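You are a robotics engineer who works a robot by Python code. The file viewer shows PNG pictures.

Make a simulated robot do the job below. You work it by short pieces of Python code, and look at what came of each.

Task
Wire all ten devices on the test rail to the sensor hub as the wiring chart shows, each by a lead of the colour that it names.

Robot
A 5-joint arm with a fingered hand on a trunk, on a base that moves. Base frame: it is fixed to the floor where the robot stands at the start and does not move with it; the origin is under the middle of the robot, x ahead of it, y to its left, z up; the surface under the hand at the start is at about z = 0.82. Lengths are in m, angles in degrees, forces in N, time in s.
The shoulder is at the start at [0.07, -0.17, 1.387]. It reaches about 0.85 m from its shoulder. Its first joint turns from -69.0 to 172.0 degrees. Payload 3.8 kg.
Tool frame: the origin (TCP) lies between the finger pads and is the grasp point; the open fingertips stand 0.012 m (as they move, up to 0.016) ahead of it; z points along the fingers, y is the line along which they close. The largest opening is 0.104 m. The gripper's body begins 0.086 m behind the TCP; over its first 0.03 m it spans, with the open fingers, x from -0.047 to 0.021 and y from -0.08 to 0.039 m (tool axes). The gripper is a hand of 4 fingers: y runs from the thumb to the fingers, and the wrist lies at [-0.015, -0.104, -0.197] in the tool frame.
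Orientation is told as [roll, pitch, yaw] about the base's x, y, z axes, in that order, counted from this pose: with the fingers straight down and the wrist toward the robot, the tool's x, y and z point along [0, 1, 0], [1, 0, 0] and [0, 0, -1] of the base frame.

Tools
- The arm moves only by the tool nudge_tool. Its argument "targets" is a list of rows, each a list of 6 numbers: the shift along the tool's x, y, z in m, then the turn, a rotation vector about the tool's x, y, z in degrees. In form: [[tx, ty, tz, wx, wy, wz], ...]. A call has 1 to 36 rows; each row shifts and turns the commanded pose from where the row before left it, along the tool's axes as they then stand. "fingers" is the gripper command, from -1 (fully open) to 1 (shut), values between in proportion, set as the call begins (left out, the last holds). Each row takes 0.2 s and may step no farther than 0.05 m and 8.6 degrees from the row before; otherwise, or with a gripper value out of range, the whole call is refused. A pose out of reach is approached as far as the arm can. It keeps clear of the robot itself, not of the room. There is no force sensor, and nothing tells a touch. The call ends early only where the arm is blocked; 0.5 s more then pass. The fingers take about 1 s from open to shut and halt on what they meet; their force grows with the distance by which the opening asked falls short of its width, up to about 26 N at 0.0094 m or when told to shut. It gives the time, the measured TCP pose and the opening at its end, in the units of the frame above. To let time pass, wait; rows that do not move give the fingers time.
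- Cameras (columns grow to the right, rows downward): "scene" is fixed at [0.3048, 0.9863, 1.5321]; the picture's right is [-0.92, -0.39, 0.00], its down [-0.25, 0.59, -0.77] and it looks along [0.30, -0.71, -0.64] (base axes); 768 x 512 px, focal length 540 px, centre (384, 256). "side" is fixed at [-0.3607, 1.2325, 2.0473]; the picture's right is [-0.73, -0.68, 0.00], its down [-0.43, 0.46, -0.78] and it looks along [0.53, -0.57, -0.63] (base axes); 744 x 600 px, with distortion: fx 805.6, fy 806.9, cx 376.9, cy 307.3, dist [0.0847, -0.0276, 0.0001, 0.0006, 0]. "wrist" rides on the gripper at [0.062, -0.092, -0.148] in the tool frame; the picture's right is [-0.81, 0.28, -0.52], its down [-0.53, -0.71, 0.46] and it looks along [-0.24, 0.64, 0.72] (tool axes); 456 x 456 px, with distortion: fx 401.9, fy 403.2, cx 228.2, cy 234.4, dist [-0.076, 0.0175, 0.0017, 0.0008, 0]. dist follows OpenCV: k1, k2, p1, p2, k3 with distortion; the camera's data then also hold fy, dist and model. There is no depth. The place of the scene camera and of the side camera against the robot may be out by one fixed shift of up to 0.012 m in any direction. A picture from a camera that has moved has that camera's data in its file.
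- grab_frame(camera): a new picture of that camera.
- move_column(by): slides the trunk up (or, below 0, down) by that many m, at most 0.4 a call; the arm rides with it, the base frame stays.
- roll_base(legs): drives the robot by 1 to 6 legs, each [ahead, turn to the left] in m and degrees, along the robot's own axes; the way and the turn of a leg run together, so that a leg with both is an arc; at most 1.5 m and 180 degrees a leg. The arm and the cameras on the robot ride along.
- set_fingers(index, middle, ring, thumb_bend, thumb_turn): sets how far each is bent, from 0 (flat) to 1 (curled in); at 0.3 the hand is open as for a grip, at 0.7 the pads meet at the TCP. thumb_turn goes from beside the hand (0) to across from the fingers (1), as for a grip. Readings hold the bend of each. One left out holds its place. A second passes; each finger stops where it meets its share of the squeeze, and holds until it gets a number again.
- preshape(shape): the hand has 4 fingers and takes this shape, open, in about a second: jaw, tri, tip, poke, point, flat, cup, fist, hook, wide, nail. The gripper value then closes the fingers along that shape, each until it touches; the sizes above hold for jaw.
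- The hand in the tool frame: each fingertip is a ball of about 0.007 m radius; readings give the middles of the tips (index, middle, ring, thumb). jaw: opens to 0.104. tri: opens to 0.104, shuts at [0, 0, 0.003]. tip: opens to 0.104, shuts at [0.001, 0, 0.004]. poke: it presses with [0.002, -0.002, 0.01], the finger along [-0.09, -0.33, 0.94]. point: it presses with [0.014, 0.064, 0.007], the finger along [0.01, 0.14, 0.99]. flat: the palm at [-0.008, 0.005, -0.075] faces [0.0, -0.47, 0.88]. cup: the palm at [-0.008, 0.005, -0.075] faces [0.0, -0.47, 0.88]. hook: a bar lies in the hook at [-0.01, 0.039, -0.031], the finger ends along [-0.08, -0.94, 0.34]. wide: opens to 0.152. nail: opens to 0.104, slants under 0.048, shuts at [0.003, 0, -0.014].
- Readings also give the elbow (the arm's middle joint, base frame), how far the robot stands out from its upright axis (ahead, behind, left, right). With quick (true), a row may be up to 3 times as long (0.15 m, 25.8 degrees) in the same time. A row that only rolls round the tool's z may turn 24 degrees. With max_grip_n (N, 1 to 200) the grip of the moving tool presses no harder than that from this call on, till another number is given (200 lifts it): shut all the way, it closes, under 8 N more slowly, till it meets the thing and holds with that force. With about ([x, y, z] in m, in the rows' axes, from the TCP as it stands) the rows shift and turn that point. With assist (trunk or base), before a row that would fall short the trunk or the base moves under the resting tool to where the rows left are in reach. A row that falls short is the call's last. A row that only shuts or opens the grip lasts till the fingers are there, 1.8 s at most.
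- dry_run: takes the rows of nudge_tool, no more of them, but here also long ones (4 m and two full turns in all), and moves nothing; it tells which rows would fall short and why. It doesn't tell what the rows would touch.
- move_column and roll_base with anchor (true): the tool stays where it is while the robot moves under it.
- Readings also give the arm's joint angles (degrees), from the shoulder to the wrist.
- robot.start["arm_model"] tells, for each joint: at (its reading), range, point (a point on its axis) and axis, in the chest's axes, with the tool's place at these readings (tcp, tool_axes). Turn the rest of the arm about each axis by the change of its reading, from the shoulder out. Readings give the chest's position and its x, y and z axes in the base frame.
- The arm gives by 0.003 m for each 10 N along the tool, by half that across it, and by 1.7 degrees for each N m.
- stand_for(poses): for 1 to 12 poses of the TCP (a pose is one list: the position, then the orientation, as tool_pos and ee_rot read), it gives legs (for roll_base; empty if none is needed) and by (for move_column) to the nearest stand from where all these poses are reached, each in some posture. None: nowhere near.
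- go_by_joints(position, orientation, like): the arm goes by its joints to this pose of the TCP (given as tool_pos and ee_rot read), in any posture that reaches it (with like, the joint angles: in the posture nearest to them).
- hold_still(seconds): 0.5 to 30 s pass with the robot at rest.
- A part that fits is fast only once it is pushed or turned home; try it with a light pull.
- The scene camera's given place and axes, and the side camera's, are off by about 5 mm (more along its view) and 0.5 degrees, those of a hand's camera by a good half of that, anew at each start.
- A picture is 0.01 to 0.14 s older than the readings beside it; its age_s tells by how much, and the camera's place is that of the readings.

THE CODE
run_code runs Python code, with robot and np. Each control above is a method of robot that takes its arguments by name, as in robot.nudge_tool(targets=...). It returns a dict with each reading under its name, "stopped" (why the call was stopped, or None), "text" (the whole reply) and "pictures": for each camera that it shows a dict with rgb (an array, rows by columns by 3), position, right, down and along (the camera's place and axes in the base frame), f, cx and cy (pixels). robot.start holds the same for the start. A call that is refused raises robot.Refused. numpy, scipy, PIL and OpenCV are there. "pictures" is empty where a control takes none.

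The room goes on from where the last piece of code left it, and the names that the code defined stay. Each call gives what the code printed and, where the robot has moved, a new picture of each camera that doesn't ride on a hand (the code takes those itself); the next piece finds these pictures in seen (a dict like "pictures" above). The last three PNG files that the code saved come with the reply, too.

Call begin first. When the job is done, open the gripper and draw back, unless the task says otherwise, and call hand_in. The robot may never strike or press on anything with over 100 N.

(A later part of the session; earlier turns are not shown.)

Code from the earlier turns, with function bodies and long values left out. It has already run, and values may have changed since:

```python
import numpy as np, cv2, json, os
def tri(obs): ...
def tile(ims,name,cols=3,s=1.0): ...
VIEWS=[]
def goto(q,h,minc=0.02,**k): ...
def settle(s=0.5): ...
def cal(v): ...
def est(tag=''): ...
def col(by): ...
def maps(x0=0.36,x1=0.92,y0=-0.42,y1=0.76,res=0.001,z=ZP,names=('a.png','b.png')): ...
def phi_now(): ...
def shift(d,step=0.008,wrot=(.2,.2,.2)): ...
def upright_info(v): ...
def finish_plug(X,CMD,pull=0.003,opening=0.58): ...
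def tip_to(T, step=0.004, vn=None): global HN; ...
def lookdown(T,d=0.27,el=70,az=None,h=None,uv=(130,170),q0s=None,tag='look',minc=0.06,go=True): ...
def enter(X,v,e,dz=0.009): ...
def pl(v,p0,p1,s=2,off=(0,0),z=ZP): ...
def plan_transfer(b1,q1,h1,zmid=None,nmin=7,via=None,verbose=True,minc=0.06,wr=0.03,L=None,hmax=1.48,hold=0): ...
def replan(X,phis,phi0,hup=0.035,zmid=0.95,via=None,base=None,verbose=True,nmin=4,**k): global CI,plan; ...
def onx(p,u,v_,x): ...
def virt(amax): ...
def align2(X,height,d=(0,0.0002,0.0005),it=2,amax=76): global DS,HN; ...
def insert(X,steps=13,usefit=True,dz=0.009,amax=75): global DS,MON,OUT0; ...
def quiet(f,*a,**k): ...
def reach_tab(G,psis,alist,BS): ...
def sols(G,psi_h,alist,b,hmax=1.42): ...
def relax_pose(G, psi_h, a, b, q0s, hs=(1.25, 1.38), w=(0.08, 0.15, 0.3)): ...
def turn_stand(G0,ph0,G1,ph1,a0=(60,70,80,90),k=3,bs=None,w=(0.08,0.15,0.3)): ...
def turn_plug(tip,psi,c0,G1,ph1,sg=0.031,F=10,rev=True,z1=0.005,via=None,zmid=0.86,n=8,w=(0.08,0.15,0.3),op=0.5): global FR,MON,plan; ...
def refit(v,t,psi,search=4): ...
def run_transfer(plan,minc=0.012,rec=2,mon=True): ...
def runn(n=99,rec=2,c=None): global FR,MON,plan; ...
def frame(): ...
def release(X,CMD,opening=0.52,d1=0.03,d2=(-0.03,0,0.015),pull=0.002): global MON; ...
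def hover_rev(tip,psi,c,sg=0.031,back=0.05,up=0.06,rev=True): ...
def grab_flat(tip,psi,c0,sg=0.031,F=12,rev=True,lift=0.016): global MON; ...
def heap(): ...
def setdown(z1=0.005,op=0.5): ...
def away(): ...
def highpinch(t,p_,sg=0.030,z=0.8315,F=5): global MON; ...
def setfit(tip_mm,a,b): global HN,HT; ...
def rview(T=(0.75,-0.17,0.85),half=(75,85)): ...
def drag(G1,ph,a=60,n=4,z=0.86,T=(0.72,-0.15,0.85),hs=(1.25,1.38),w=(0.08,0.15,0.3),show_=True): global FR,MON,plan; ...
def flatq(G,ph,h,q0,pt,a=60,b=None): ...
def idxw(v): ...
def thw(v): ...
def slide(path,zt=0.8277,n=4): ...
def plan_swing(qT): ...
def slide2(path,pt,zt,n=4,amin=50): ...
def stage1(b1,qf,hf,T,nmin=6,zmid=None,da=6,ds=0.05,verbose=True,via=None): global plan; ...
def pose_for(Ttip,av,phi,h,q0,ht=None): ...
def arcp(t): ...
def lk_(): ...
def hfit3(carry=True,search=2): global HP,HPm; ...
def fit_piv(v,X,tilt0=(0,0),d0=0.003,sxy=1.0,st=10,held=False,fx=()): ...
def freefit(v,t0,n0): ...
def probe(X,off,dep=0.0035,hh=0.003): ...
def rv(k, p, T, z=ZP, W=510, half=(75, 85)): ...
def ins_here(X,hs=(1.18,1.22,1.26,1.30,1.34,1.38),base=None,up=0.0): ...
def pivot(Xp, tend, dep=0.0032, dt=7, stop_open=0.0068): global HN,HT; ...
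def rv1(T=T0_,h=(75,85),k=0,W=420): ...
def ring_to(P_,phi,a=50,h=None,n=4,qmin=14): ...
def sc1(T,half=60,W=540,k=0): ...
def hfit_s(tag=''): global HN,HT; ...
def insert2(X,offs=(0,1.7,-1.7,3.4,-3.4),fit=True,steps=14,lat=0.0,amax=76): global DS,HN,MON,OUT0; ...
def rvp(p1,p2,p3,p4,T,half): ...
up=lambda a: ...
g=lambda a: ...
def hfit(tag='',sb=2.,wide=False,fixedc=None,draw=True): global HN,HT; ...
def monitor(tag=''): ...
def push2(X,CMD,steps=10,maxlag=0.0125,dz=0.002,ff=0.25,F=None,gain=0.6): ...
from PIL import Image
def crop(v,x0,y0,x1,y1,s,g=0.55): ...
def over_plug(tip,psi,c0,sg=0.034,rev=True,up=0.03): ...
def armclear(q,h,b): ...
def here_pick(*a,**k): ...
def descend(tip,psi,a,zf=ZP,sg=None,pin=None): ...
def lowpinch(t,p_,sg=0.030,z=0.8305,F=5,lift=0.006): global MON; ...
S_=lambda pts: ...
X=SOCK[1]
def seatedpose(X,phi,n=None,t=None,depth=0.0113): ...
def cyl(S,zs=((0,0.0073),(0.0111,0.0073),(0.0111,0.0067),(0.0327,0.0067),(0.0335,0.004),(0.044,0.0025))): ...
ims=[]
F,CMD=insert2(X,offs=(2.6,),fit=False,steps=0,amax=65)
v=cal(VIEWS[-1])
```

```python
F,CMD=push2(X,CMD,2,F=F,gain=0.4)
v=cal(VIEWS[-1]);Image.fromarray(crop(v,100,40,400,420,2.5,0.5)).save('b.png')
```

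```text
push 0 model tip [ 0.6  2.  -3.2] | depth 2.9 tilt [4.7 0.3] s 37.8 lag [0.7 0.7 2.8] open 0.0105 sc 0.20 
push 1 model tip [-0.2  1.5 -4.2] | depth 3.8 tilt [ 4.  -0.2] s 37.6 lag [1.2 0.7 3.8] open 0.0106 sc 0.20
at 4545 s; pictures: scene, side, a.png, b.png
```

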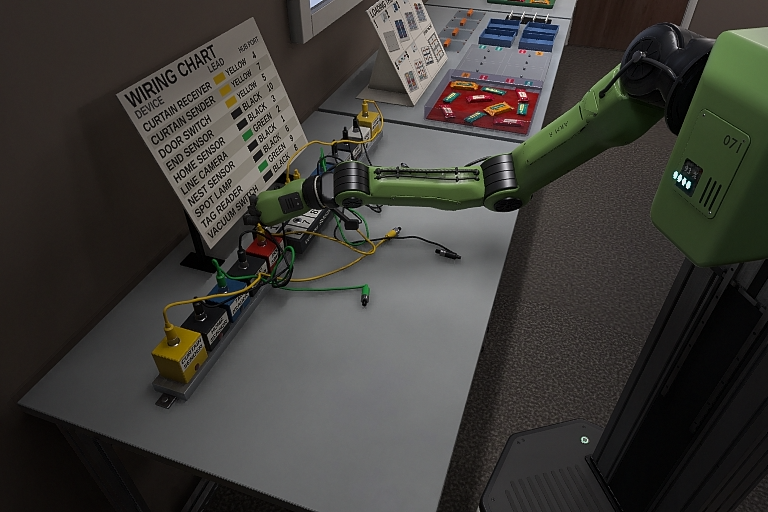

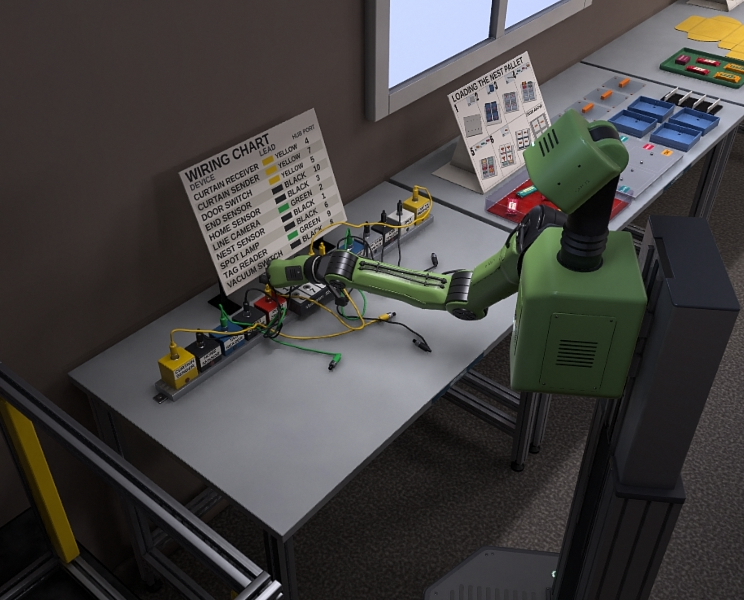

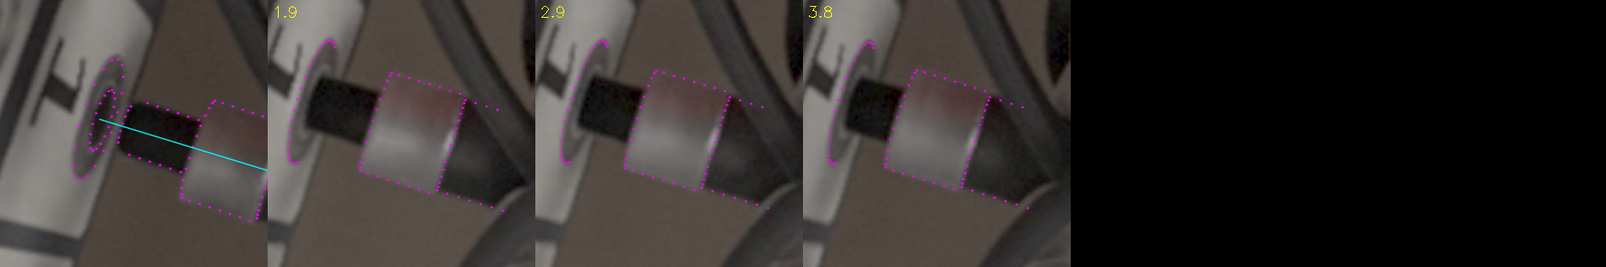

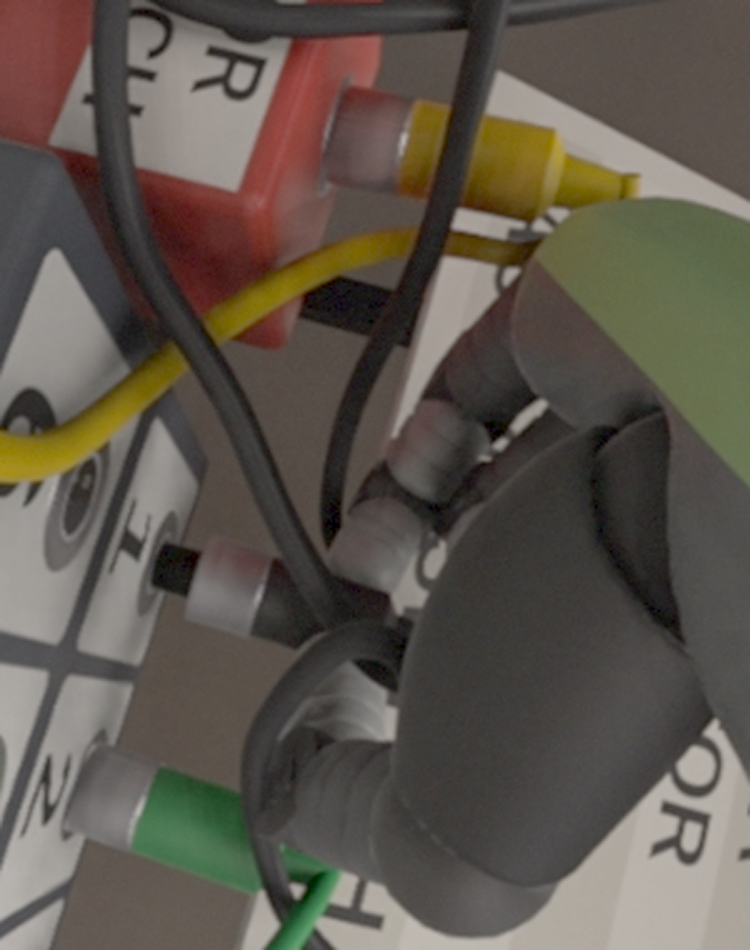

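```python
F,CMD=push2(X,CMD,4,F=F,gain=0.4,maxlag=0.011)
v=cal(VIEWS[-1]);Image.fromarray(crop(v,100,40,400,420,2.5,0.5)).save('b.png')
```

```text
push 0 model tip [-1.4 -0.3 -6.7] | depth 7.2 tilt [ 2.1 -2.4] s 38.2 lag [ 1.2 -0.5  3.4] open 0.0106 sc 0.20 
push 1 model tip [-1.9 -0.2 -6.5] | depth 6.1 tilt [ 1.3 -2.2] s 37.9 lag [ 1.3 -0.5  5.6] open 0.0106 sc 0.20 
push 2 model tip [-2.4 -0.  -7.2] | depth 6.4 tilt [ 0.6 -1.5] s 37.4 lag [ 1.3 -0.3  6.9] open 0.0106 sc 0.20 
push 3 model tip [-3.1  1.2 -8.5] | depth 7.2 tilt [-0.7  0.5] s 36.9 lag [0.9 1.1 7.6] open 0.0106 sc 0.20
at 4550 s; pictures: scene, side, a.png, b.png
```

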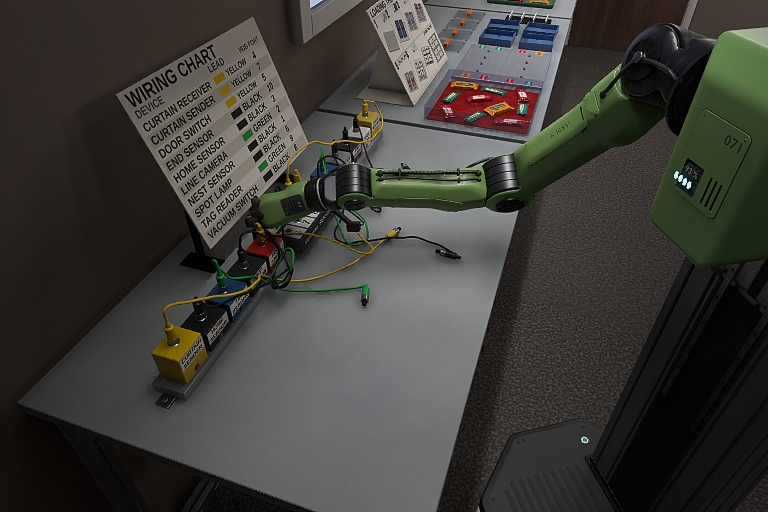

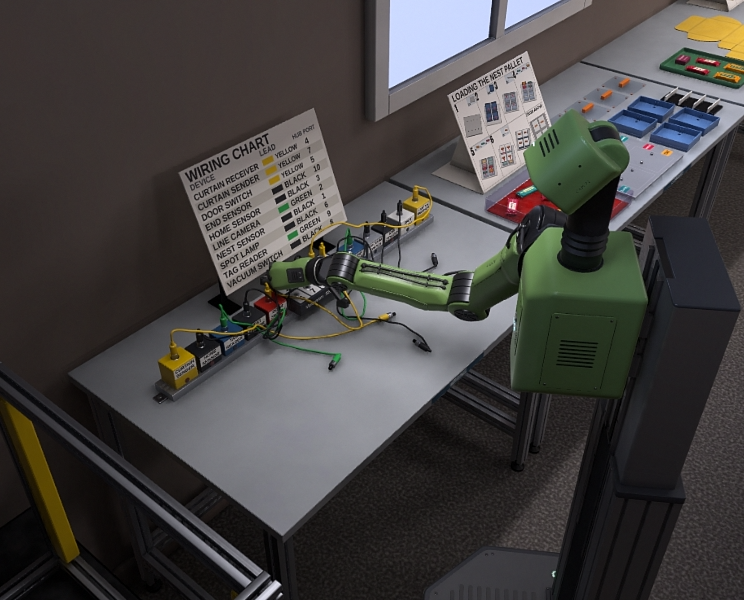

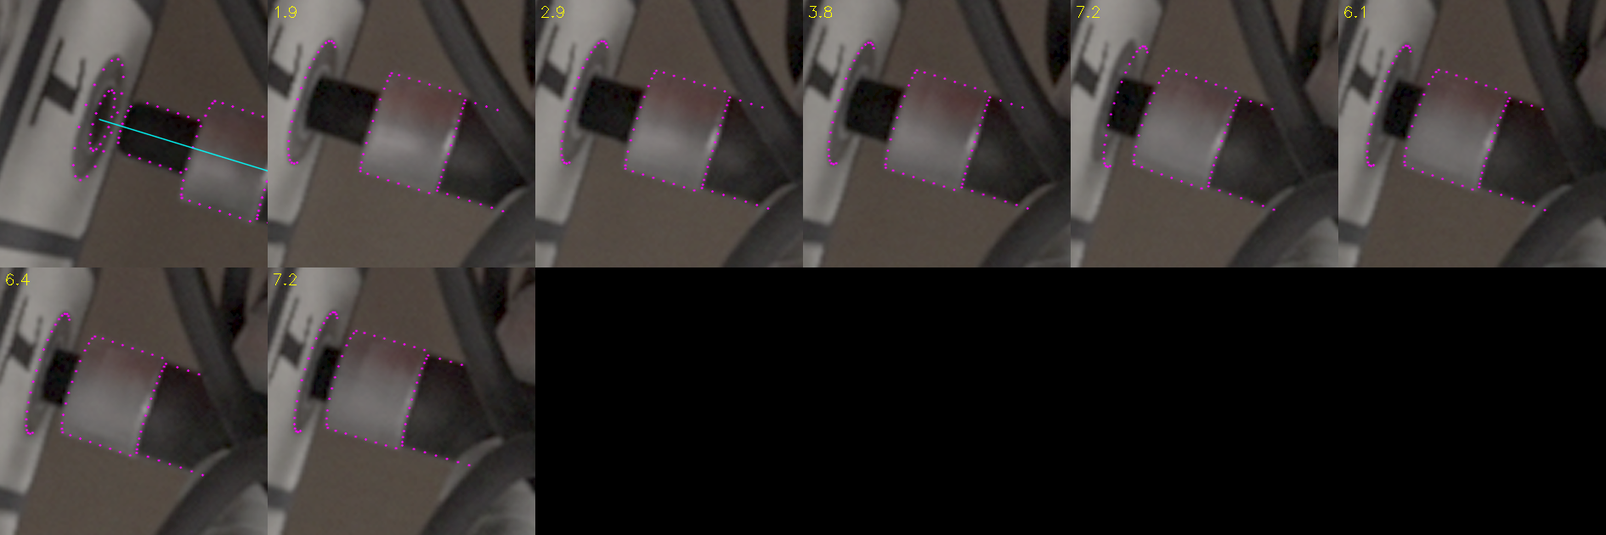

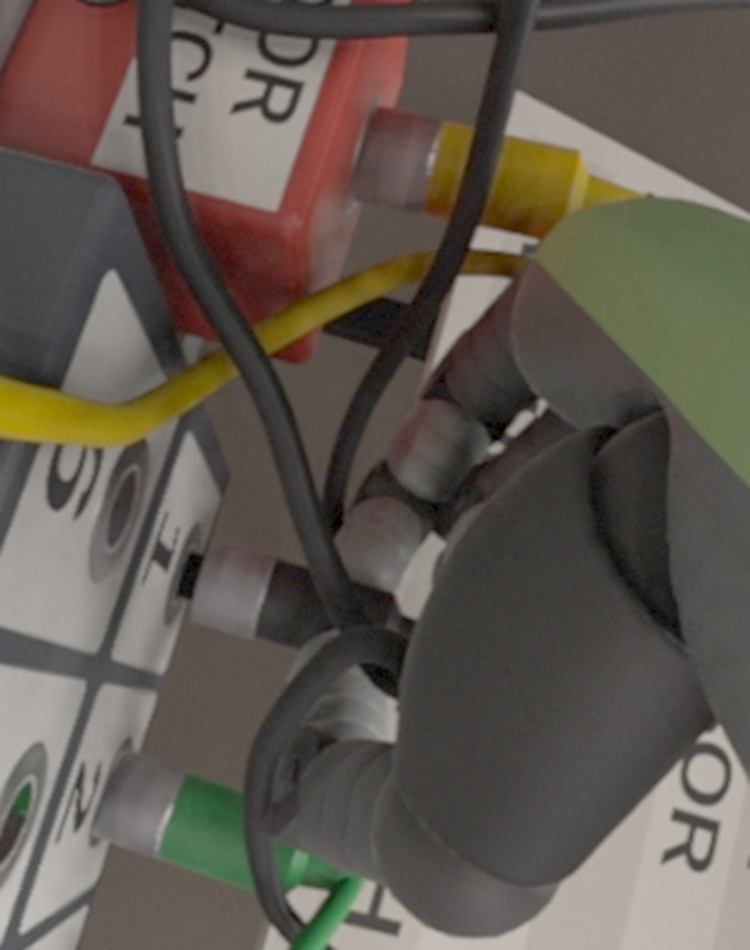

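```python
F,CMD=push2(X,CMD,4,F=F,gain=0.4,maxlag=0.0115)
v=cal(VIEWS[-1]);Image.fromarray(crop(v,100,40,400,420,2.5,0.5)).save('b.png')
```

```text
push 0 model tip [ -2.7  -0.5 -11.1] | depth 10.4 tilt [ 1.1 -1.3] s 37.5 lag [1.3 0.  7. ] open 0.0107 sc 0.19 
push 1 model tip [ -4.   -0.6 -12.3] | depth 10.8 tilt [-2.2 -1.9] s 36.9 lag [0.4 0.2 7.9] open 0.0107 sc 0.20
at 4553 s; pictures: scene, side, a.png, b.png
```

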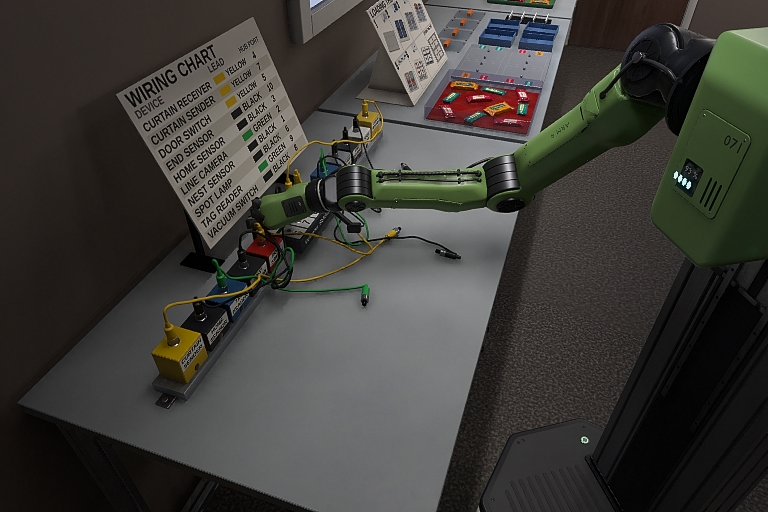

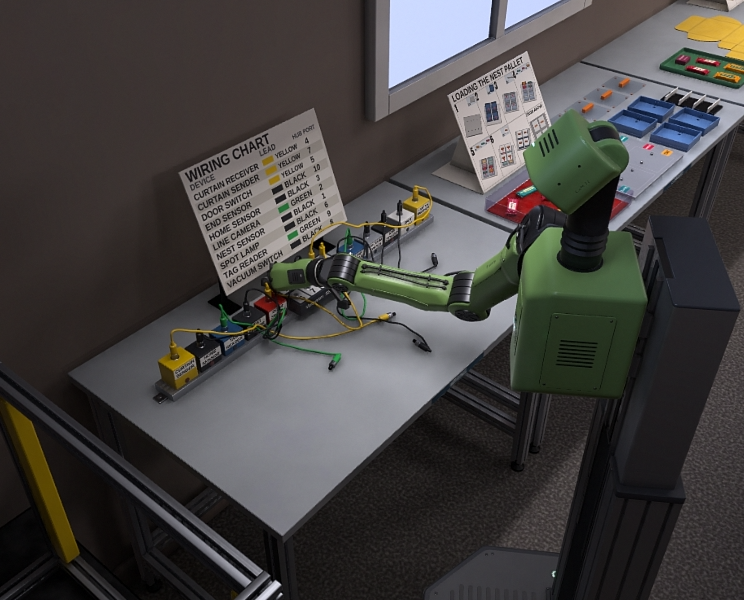

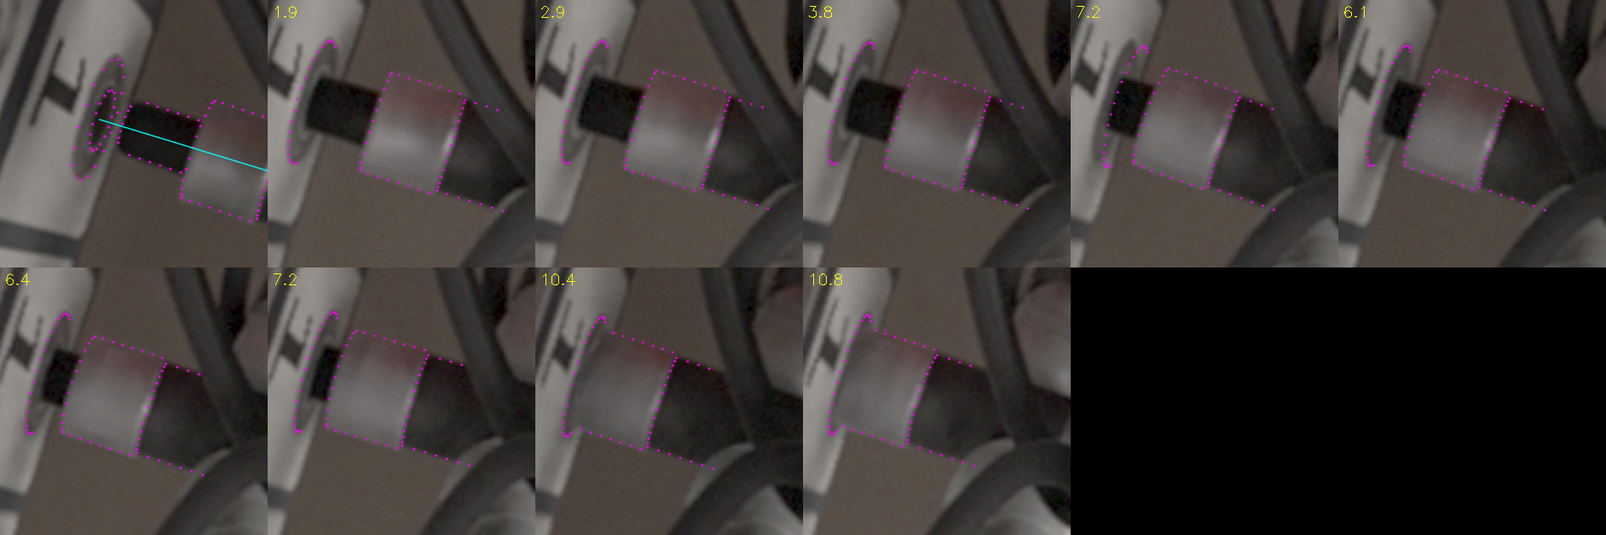

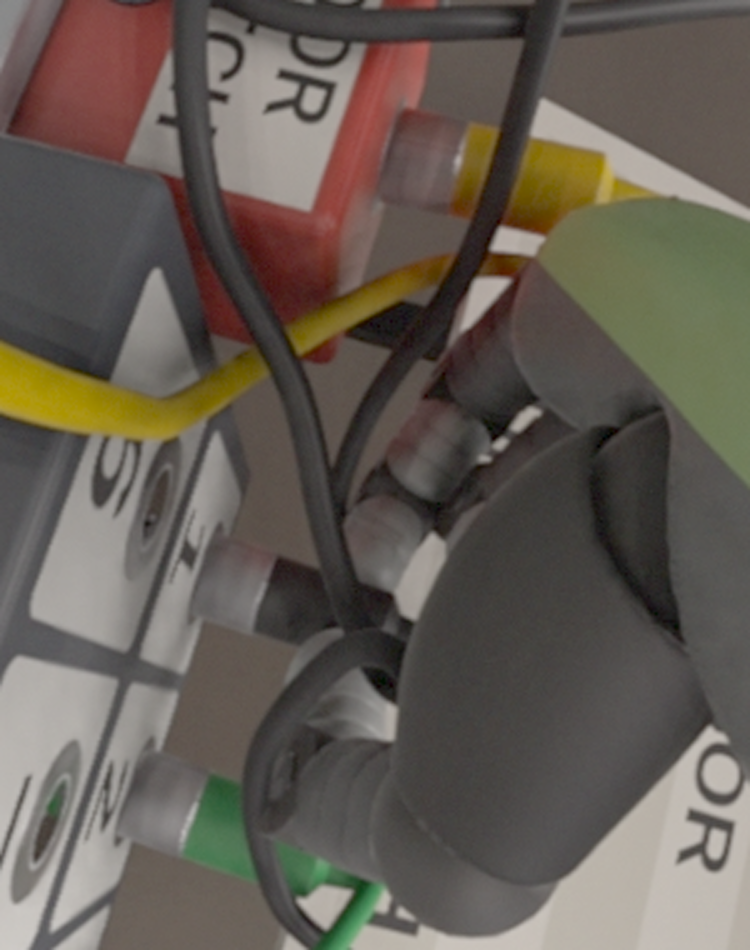

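```python
F,CMD=push2(X,CMD,1,dz=0.001,F=None,maxlag=0.011)
MON=[];F=finish_plug(X,CMD,pull=0.002,opening=0.63)
ims=[crop(cal(VIEWS[-1]),90,40,400,420,1.3,0.5)]
for d in ([-0.006,0.001,0.012],[-0.010,0.003,0.015],[-0.02,0.005,0.018]):
    shift(d,0.005);settle();v=est();ims.append(crop(v,90,40,400,420,1.3,0.5))
Image.fromarray(np.hstack(ims)).save('a.png')
```

```text
push 0 model tip [ -3.8   0.5 -12.8] | depth 11.0 tilt [-2.2 -0.4] s 36.5 lag [0.6 1.5 8.4] open 0.0107 sc 0.19 
pull: depth 11.0 -> 10.7 lag [ 1.4 -1.8  0.5]
released depth 11.1 [ 1.7 -2.8] 0.0201
at 4565 s; pictures: scene, side, a.png
```

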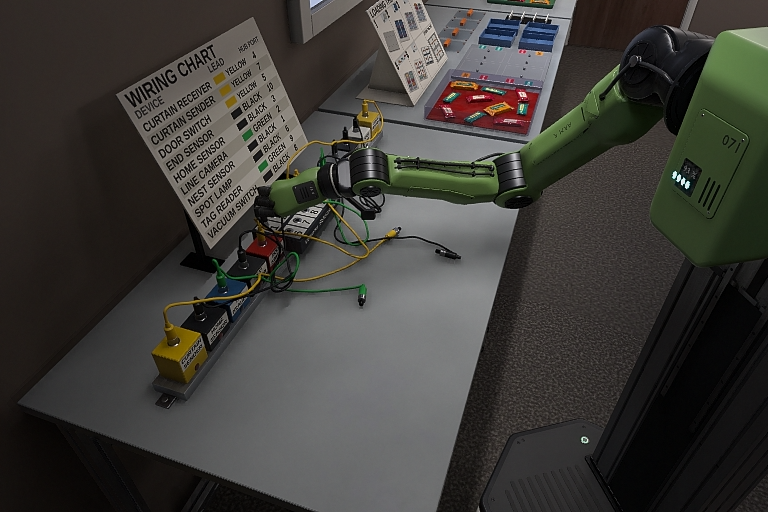

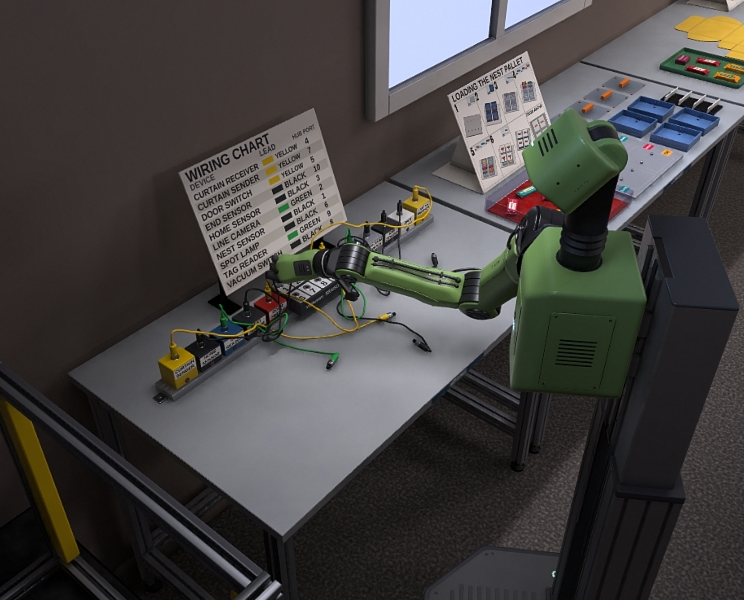

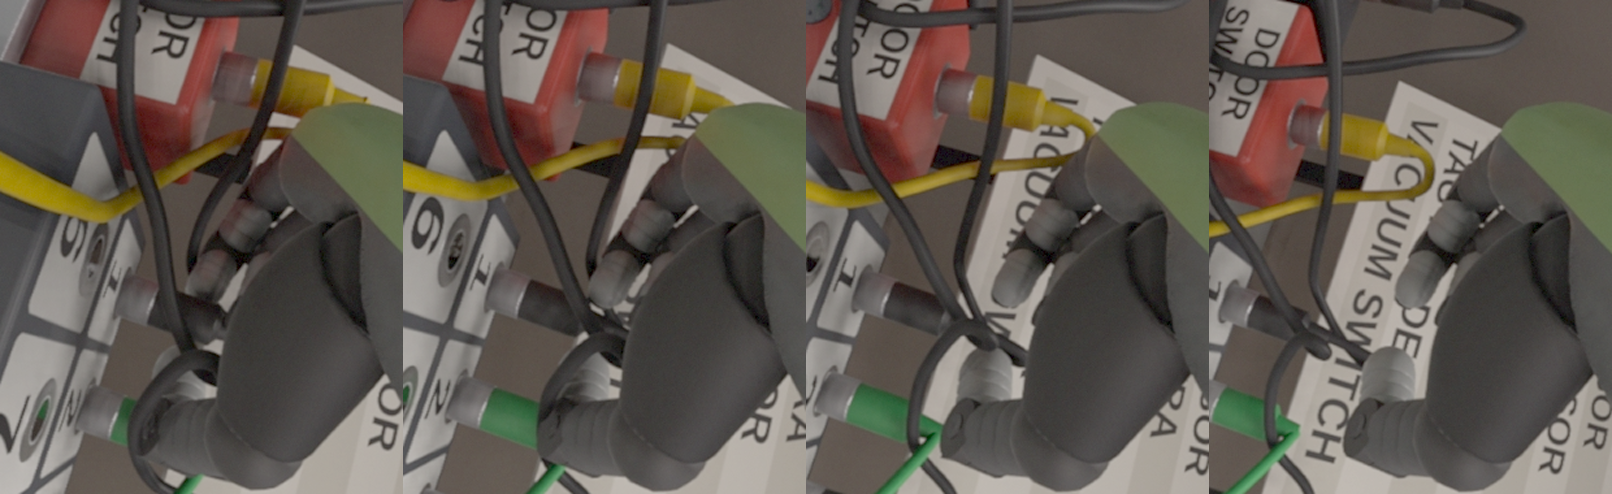

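```python
shift([-0.03,0.005,0.012],0.01);away()
ims=[]
v1=lookdown(np.array([0.78,0.30,0.87]),0.30,65,uv=(150,200))
Image.fromarray(crop(v1,0,0,456,456,2.5)).save('c.png')
goto([-50,90,110,-30,30],1.46,0.03);settle()
maps(0.45,0.95,-0.2,0.6,0.0008)
```

```text
look cost 0.19 [ 34.  20.  66. -84. -34.] 1.44
at 4583 s; pictures: scene, side, c.png, a.png, b.png
```

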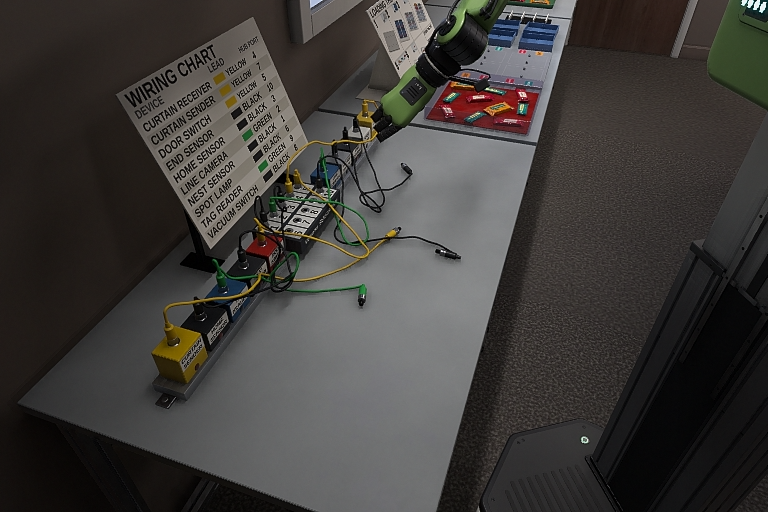

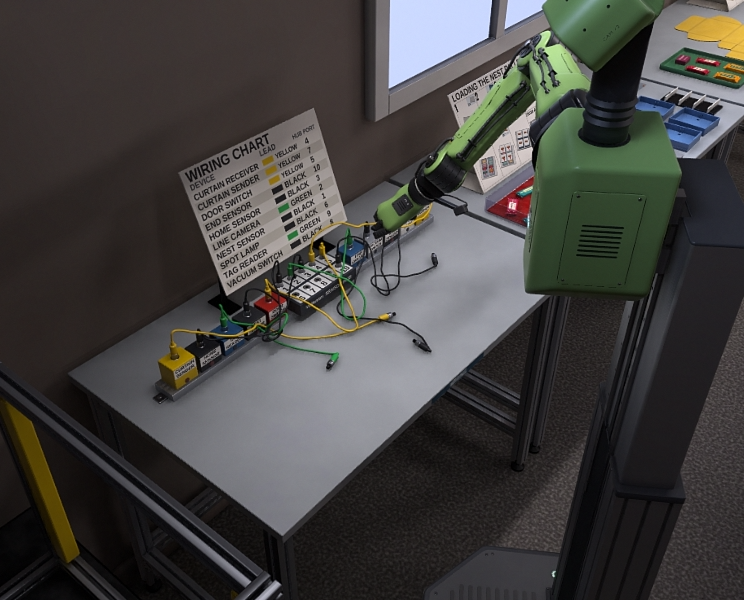

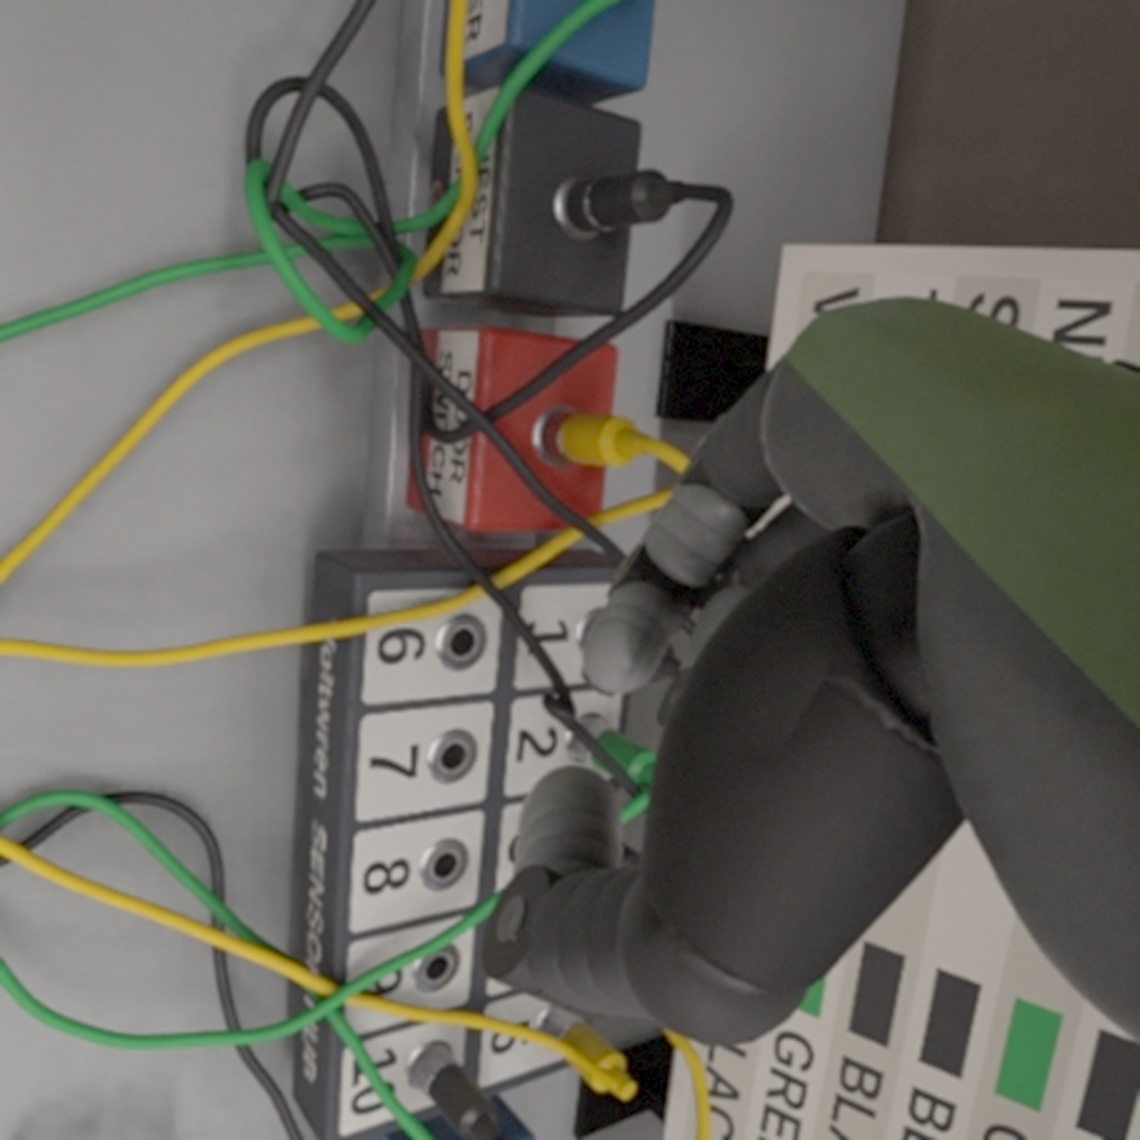

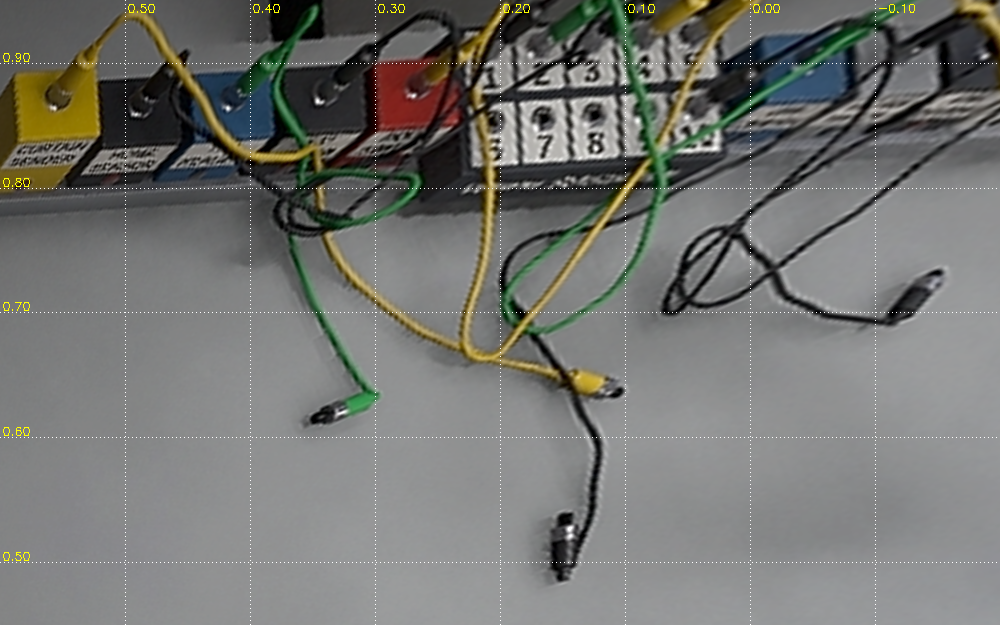

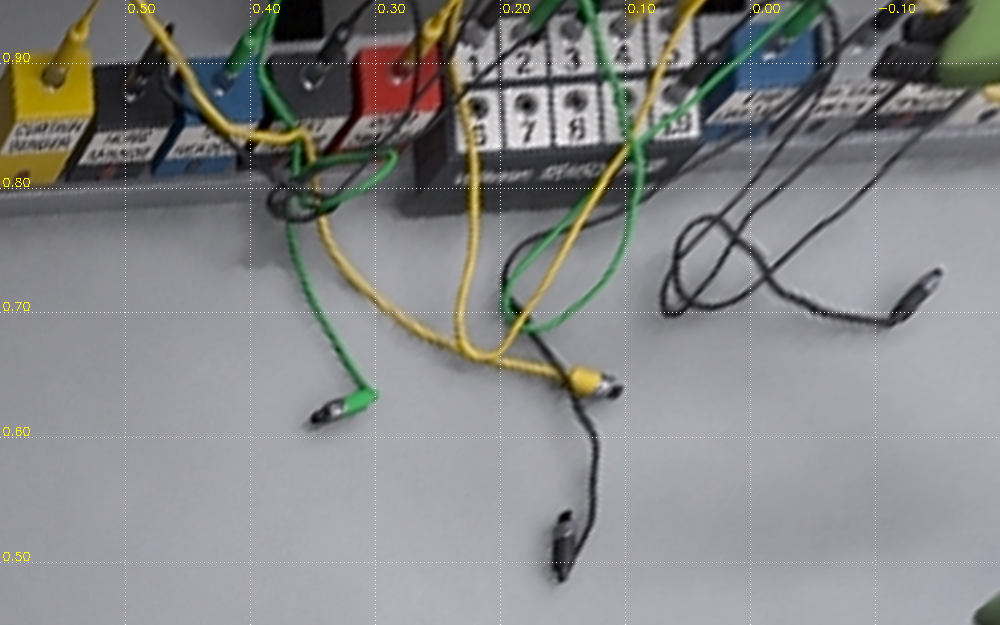

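```python
ims=[]
k1=lookdown(np.array([0.765,0.37,0.88]),0.20,25,uv=(140,170),az=0)
Image.fromarray(crop(k1,0,0,340,340,3.3,0.5)).save('a.png')
k2=lookdown(np.array([0.765,0.37,0.88]),0.19,60,uv=(140,170))
Image.fromarray(crop(k2,0,0,340,340,3.3,0.5)).save('b.png')
```

```text
look cost 0.87 [ 11.  17.  93. -39. -79.] 1.33
look cost 1.53 [  10.   10.   91.  -39. -132.] 1.33
at 4595 s; pictures: scene, side, a.png, b.png
```

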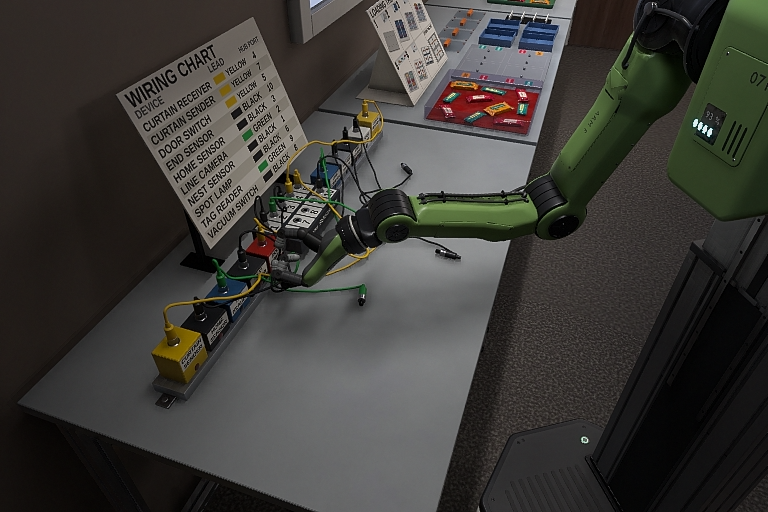

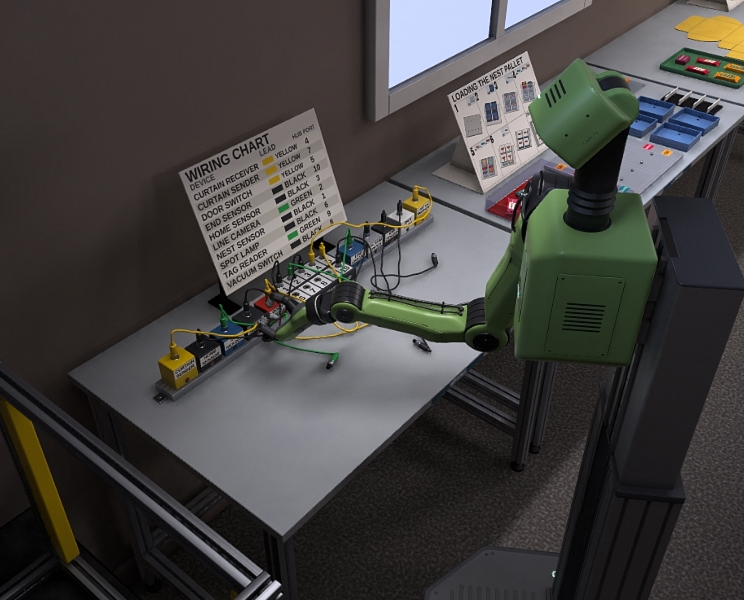

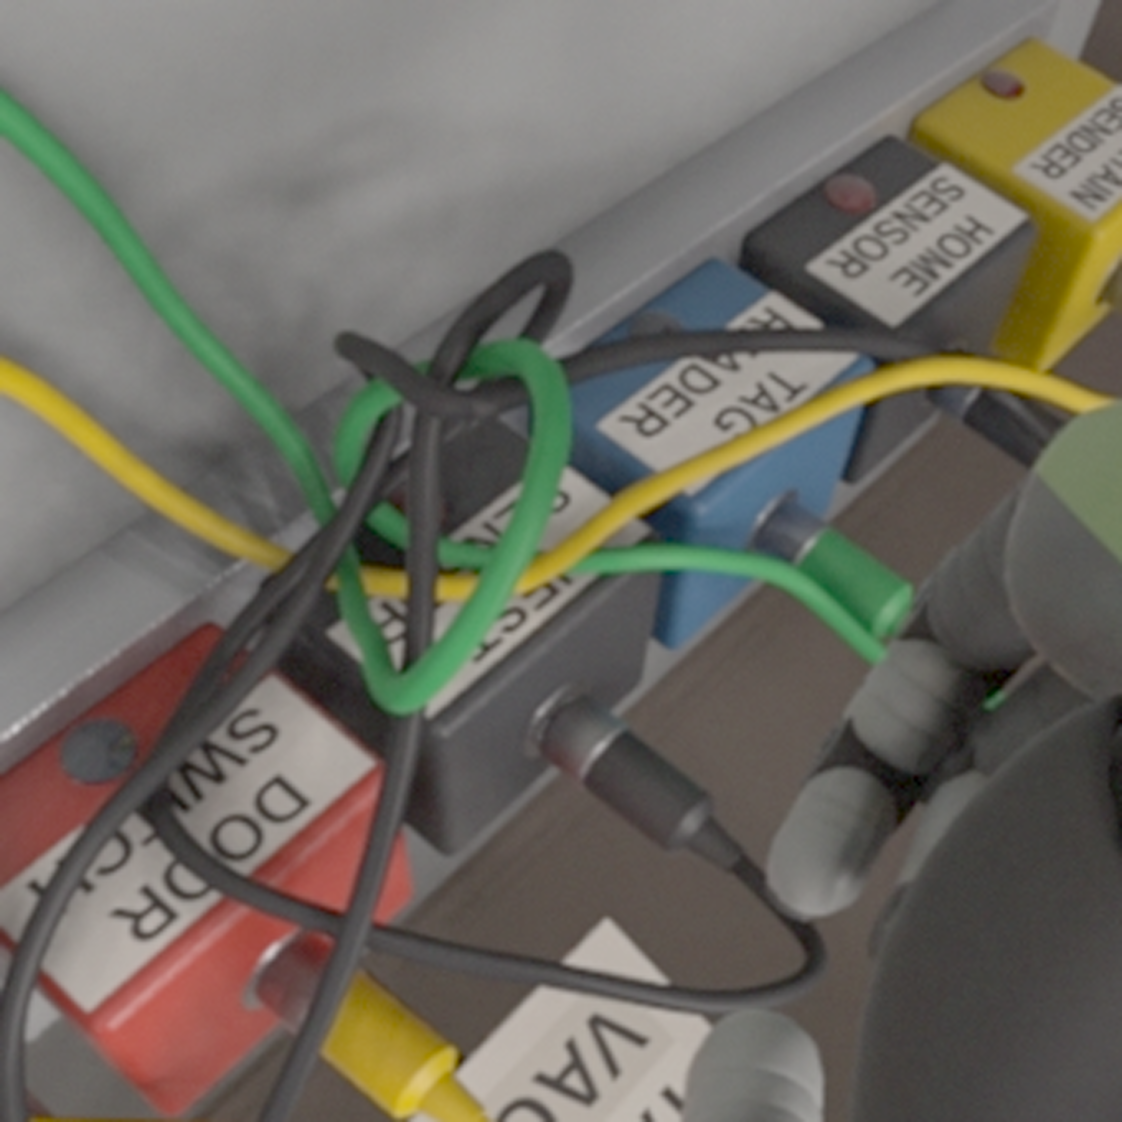

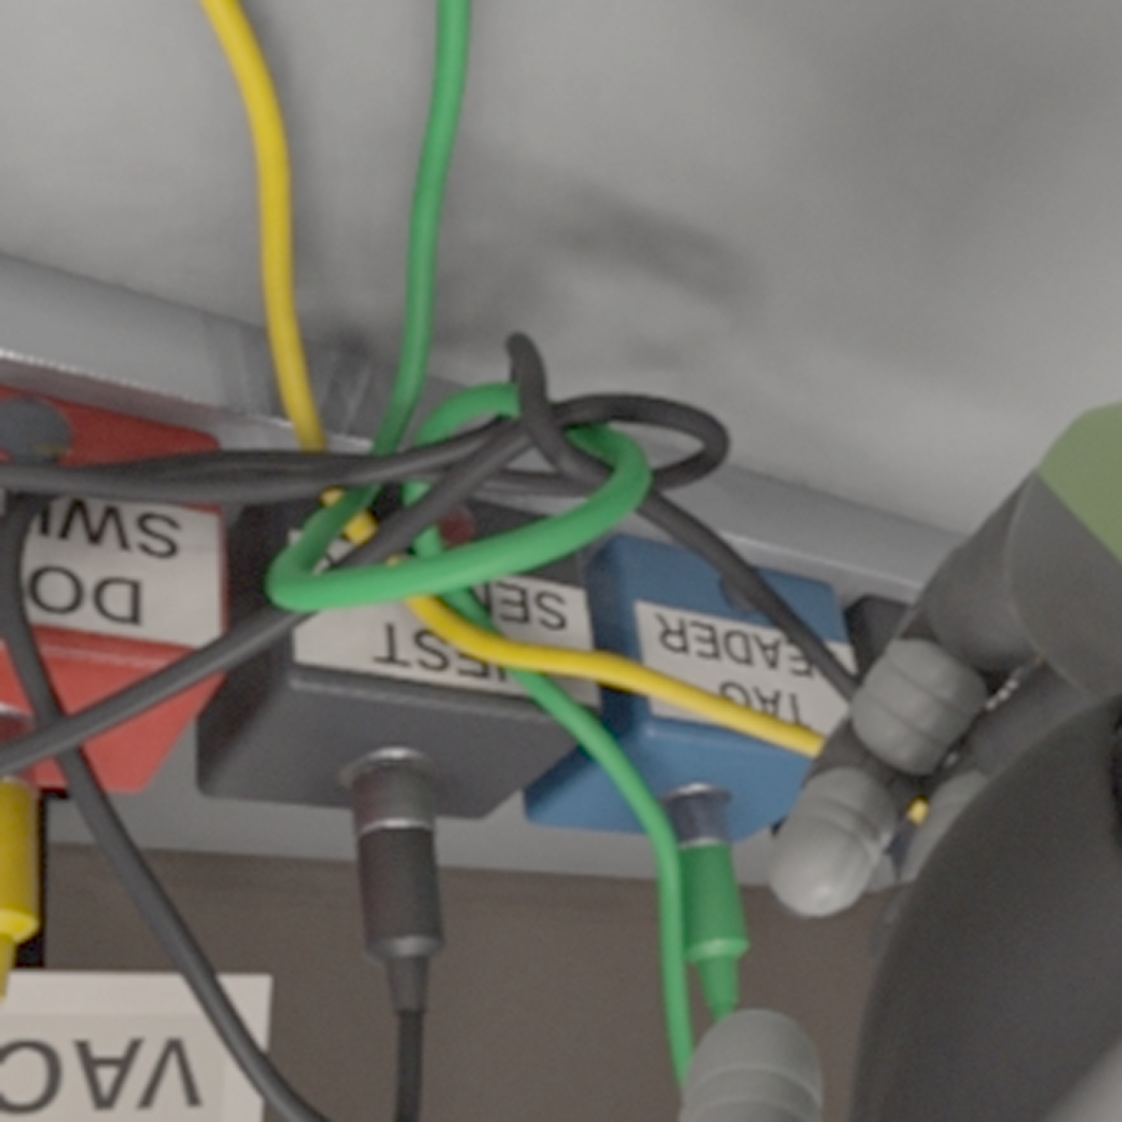

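```python
pa=np.array([(670,850),(620,760),(530,680),(440,580),(410,500),(430,430),(480,398),(590,437),(640,470),(620,515),(520,555),(380,585),(290,595),(290,565),(330,520),(380,460),(415,380),(430,200),(455,0)])/3.3
pb=np.array([(880,660),(790,575),(680,555),(570,570),(450,555),(380,520),(345,460),(370,400),(420,375),(510,350),(555,400),(540,500),(480,620),(405,705),(370,670),(340,560),(300,460),(200,340),(100,210),(0,105)])/3.3
print(k1['position'],k2['position'])
def tri_dp(va,pa,vb,pb,n=20):
    pb=np.array(pb,float);pbd=np.vstack([np.linspace(pb[i],pb[i+1],n,endpoint=False) for i in range(len(pb)-1)])
    T=[[tri([(va,u[0],u[1]),(vb,w[0],w[1])]) for w in pbd] for u in pa];E=np.array([[t[1][0] for t in r] for r in T]);Pp=np.array([[t[0] for t in r] for r in T])
    C=E[0].copy();B=[]
    for i in range(1,len(pa)):
        D=np.linalg.norm(Pp[i][:,None]-Pp[i-1][None],axis=2)*0.15+C[None]+np.triu(np.ones((len(pbd),)*2),0)*9;B.append(D.argmin(1));C=D.min(1)+E[i]
    j=C.argmin();idx=[j]
    for b_ in B[::-1]: j=b_[j];idx.append(j)
    idx=idx[::-1];out=np.array([Pp[i,j] for i,j in enumerate(idx)]);L=np.r_[0,np.cumsum(np.linalg.norm(np.diff(out,axis=0),axis=1))]
    for i,j in enumerate(idx): print(np.round(pa[i]),np.round(out[i],3),'e %.1f'%(E[i,j]*1000),j,'L %.3f'%L[i])
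    return out
PG=tri_dp(k2,pa,k1,pb)
```

```text
[0.6158 0.2769 0.9721] [0.626  0.284  0.9855]
[203. 258.] [0.768 0.405 0.922] e 0.4 16 L 0.000
[188. 230.] [0.764 0.395 0.911] e 0.1 33 L 0.016
[161. 206.] [0.769 0.385 0.897] e 0.4 54 L 0.033
[133. 176.] [0.77  0.372 0.883] e 0.6 76 L 0.052
[124. 152.] [0.764 0.365 0.875] e 0.4 95 L 0.065
[130. 130.] [0.757 0.364 0.868] e 0.3 115 L 0.075
[145. 121.] [0.751 0.369 0.864] e 0.0 136 L 0.083
[179. 132.] [0.74  0.378 0.876] e 0.1 172 L 0.102
[194. 142.] [0.736 0.381 0.883] e 1.1 185 L 0.110
[188. 156.] [0.737 0.379 0.89 ] e 0.0 200 L 0.118
[158. 168.] [0.731 0.358 0.905] e 0.1 222 L 0.144
[115. 177.] [0.737 0.344 0.909] e 0.1 243 L 0.160
[ 88. 180.] [0.749 0.339 0.905] e 0.0 258 L 0.173
[ 88. 171.] [0.749 0.339 0.901] e 0.5 272 L 0.177
[100. 158.] [0.747 0.342 0.895] e 1.6 286 L 0.184
[115. 139.] [0.741 0.345 0.889] e 2.0 299 L 0.193
[126. 115.] [0.733 0.346 0.883] e 1.8 315 L 0.203
[130.  61.] [0.719 0.343 0.87 ] e 0.8 340 L 0.223
[138.   0.] [0.704 0.338 0.858] e 0.6 367 L 0.243
at 4595 s; pictures: none, as the robot has not moved
```

```python
pc=np.array([(610,0),(530,60),(490,130),(455,195),(410,225),(330,225),(285,195),(262,165),(252,190),(265,230),(300,290),(345,335),(390,305),(410,265),(395,245),(350,243),(270,258),(150,285),(0,335)])/2.5
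print(v1['position'])
PG=tri_dp(k2,pa,v1,pc,n=12)
```

```text
[0.6567 0.3256 1.1409]
[203. 258.] [0.806 0.436 0.906] e 1.5 4 L 0.000
[188. 230.] [0.802 0.426 0.89 ] e 0.0 12 L 0.019
[161. 206.] [0.797 0.404 0.88 ] e 0.2 26 L 0.044
[133. 176.] [0.793 0.386 0.866] e 0.3 40 L 0.066
[124. 152.] [0.791 0.38  0.854] e 0.6 48 L 0.081
[130. 130.] [0.781 0.379 0.847] e 0.2 54 L 0.093
[145. 121.] [0.761 0.376 0.855] e 0.1 63 L 0.114
[179. 132.] [0.741 0.379 0.875] e 0.0 78 L 0.143
[194. 142.] [0.734 0.38  0.885] e 0.6 84 L 0.155
[188. 156.] [0.73  0.373 0.896] e 0.0 93 L 0.169
[158. 168.] [0.733 0.36  0.903] e 0.1 110 L 0.185
[115. 177.] [0.744 0.348 0.904] e 0.0 123 L 0.201
[ 88. 180.] [0.756 0.343 0.9  ] e 0.1 133 L 0.215
[ 88. 171.] [0.761 0.345 0.892] e 0.0 135 L 0.224
[100. 158.] [0.784 0.362 0.867] e 0.1 151 L 0.262
[115. 139.] [0.781 0.371 0.855] e 1.7 173 L 0.278
[126. 115.] [0.771 0.371 0.846] e 0.0 182 L 0.291
[130.  61.] [0.746 0.361 0.836] e 0.0 195 L 0.320
[138.   0.] [0.723 0.351 0.827] e 0.8 204 L 0.346
at 4595 s; pictures: none, as the robot has not moved
```

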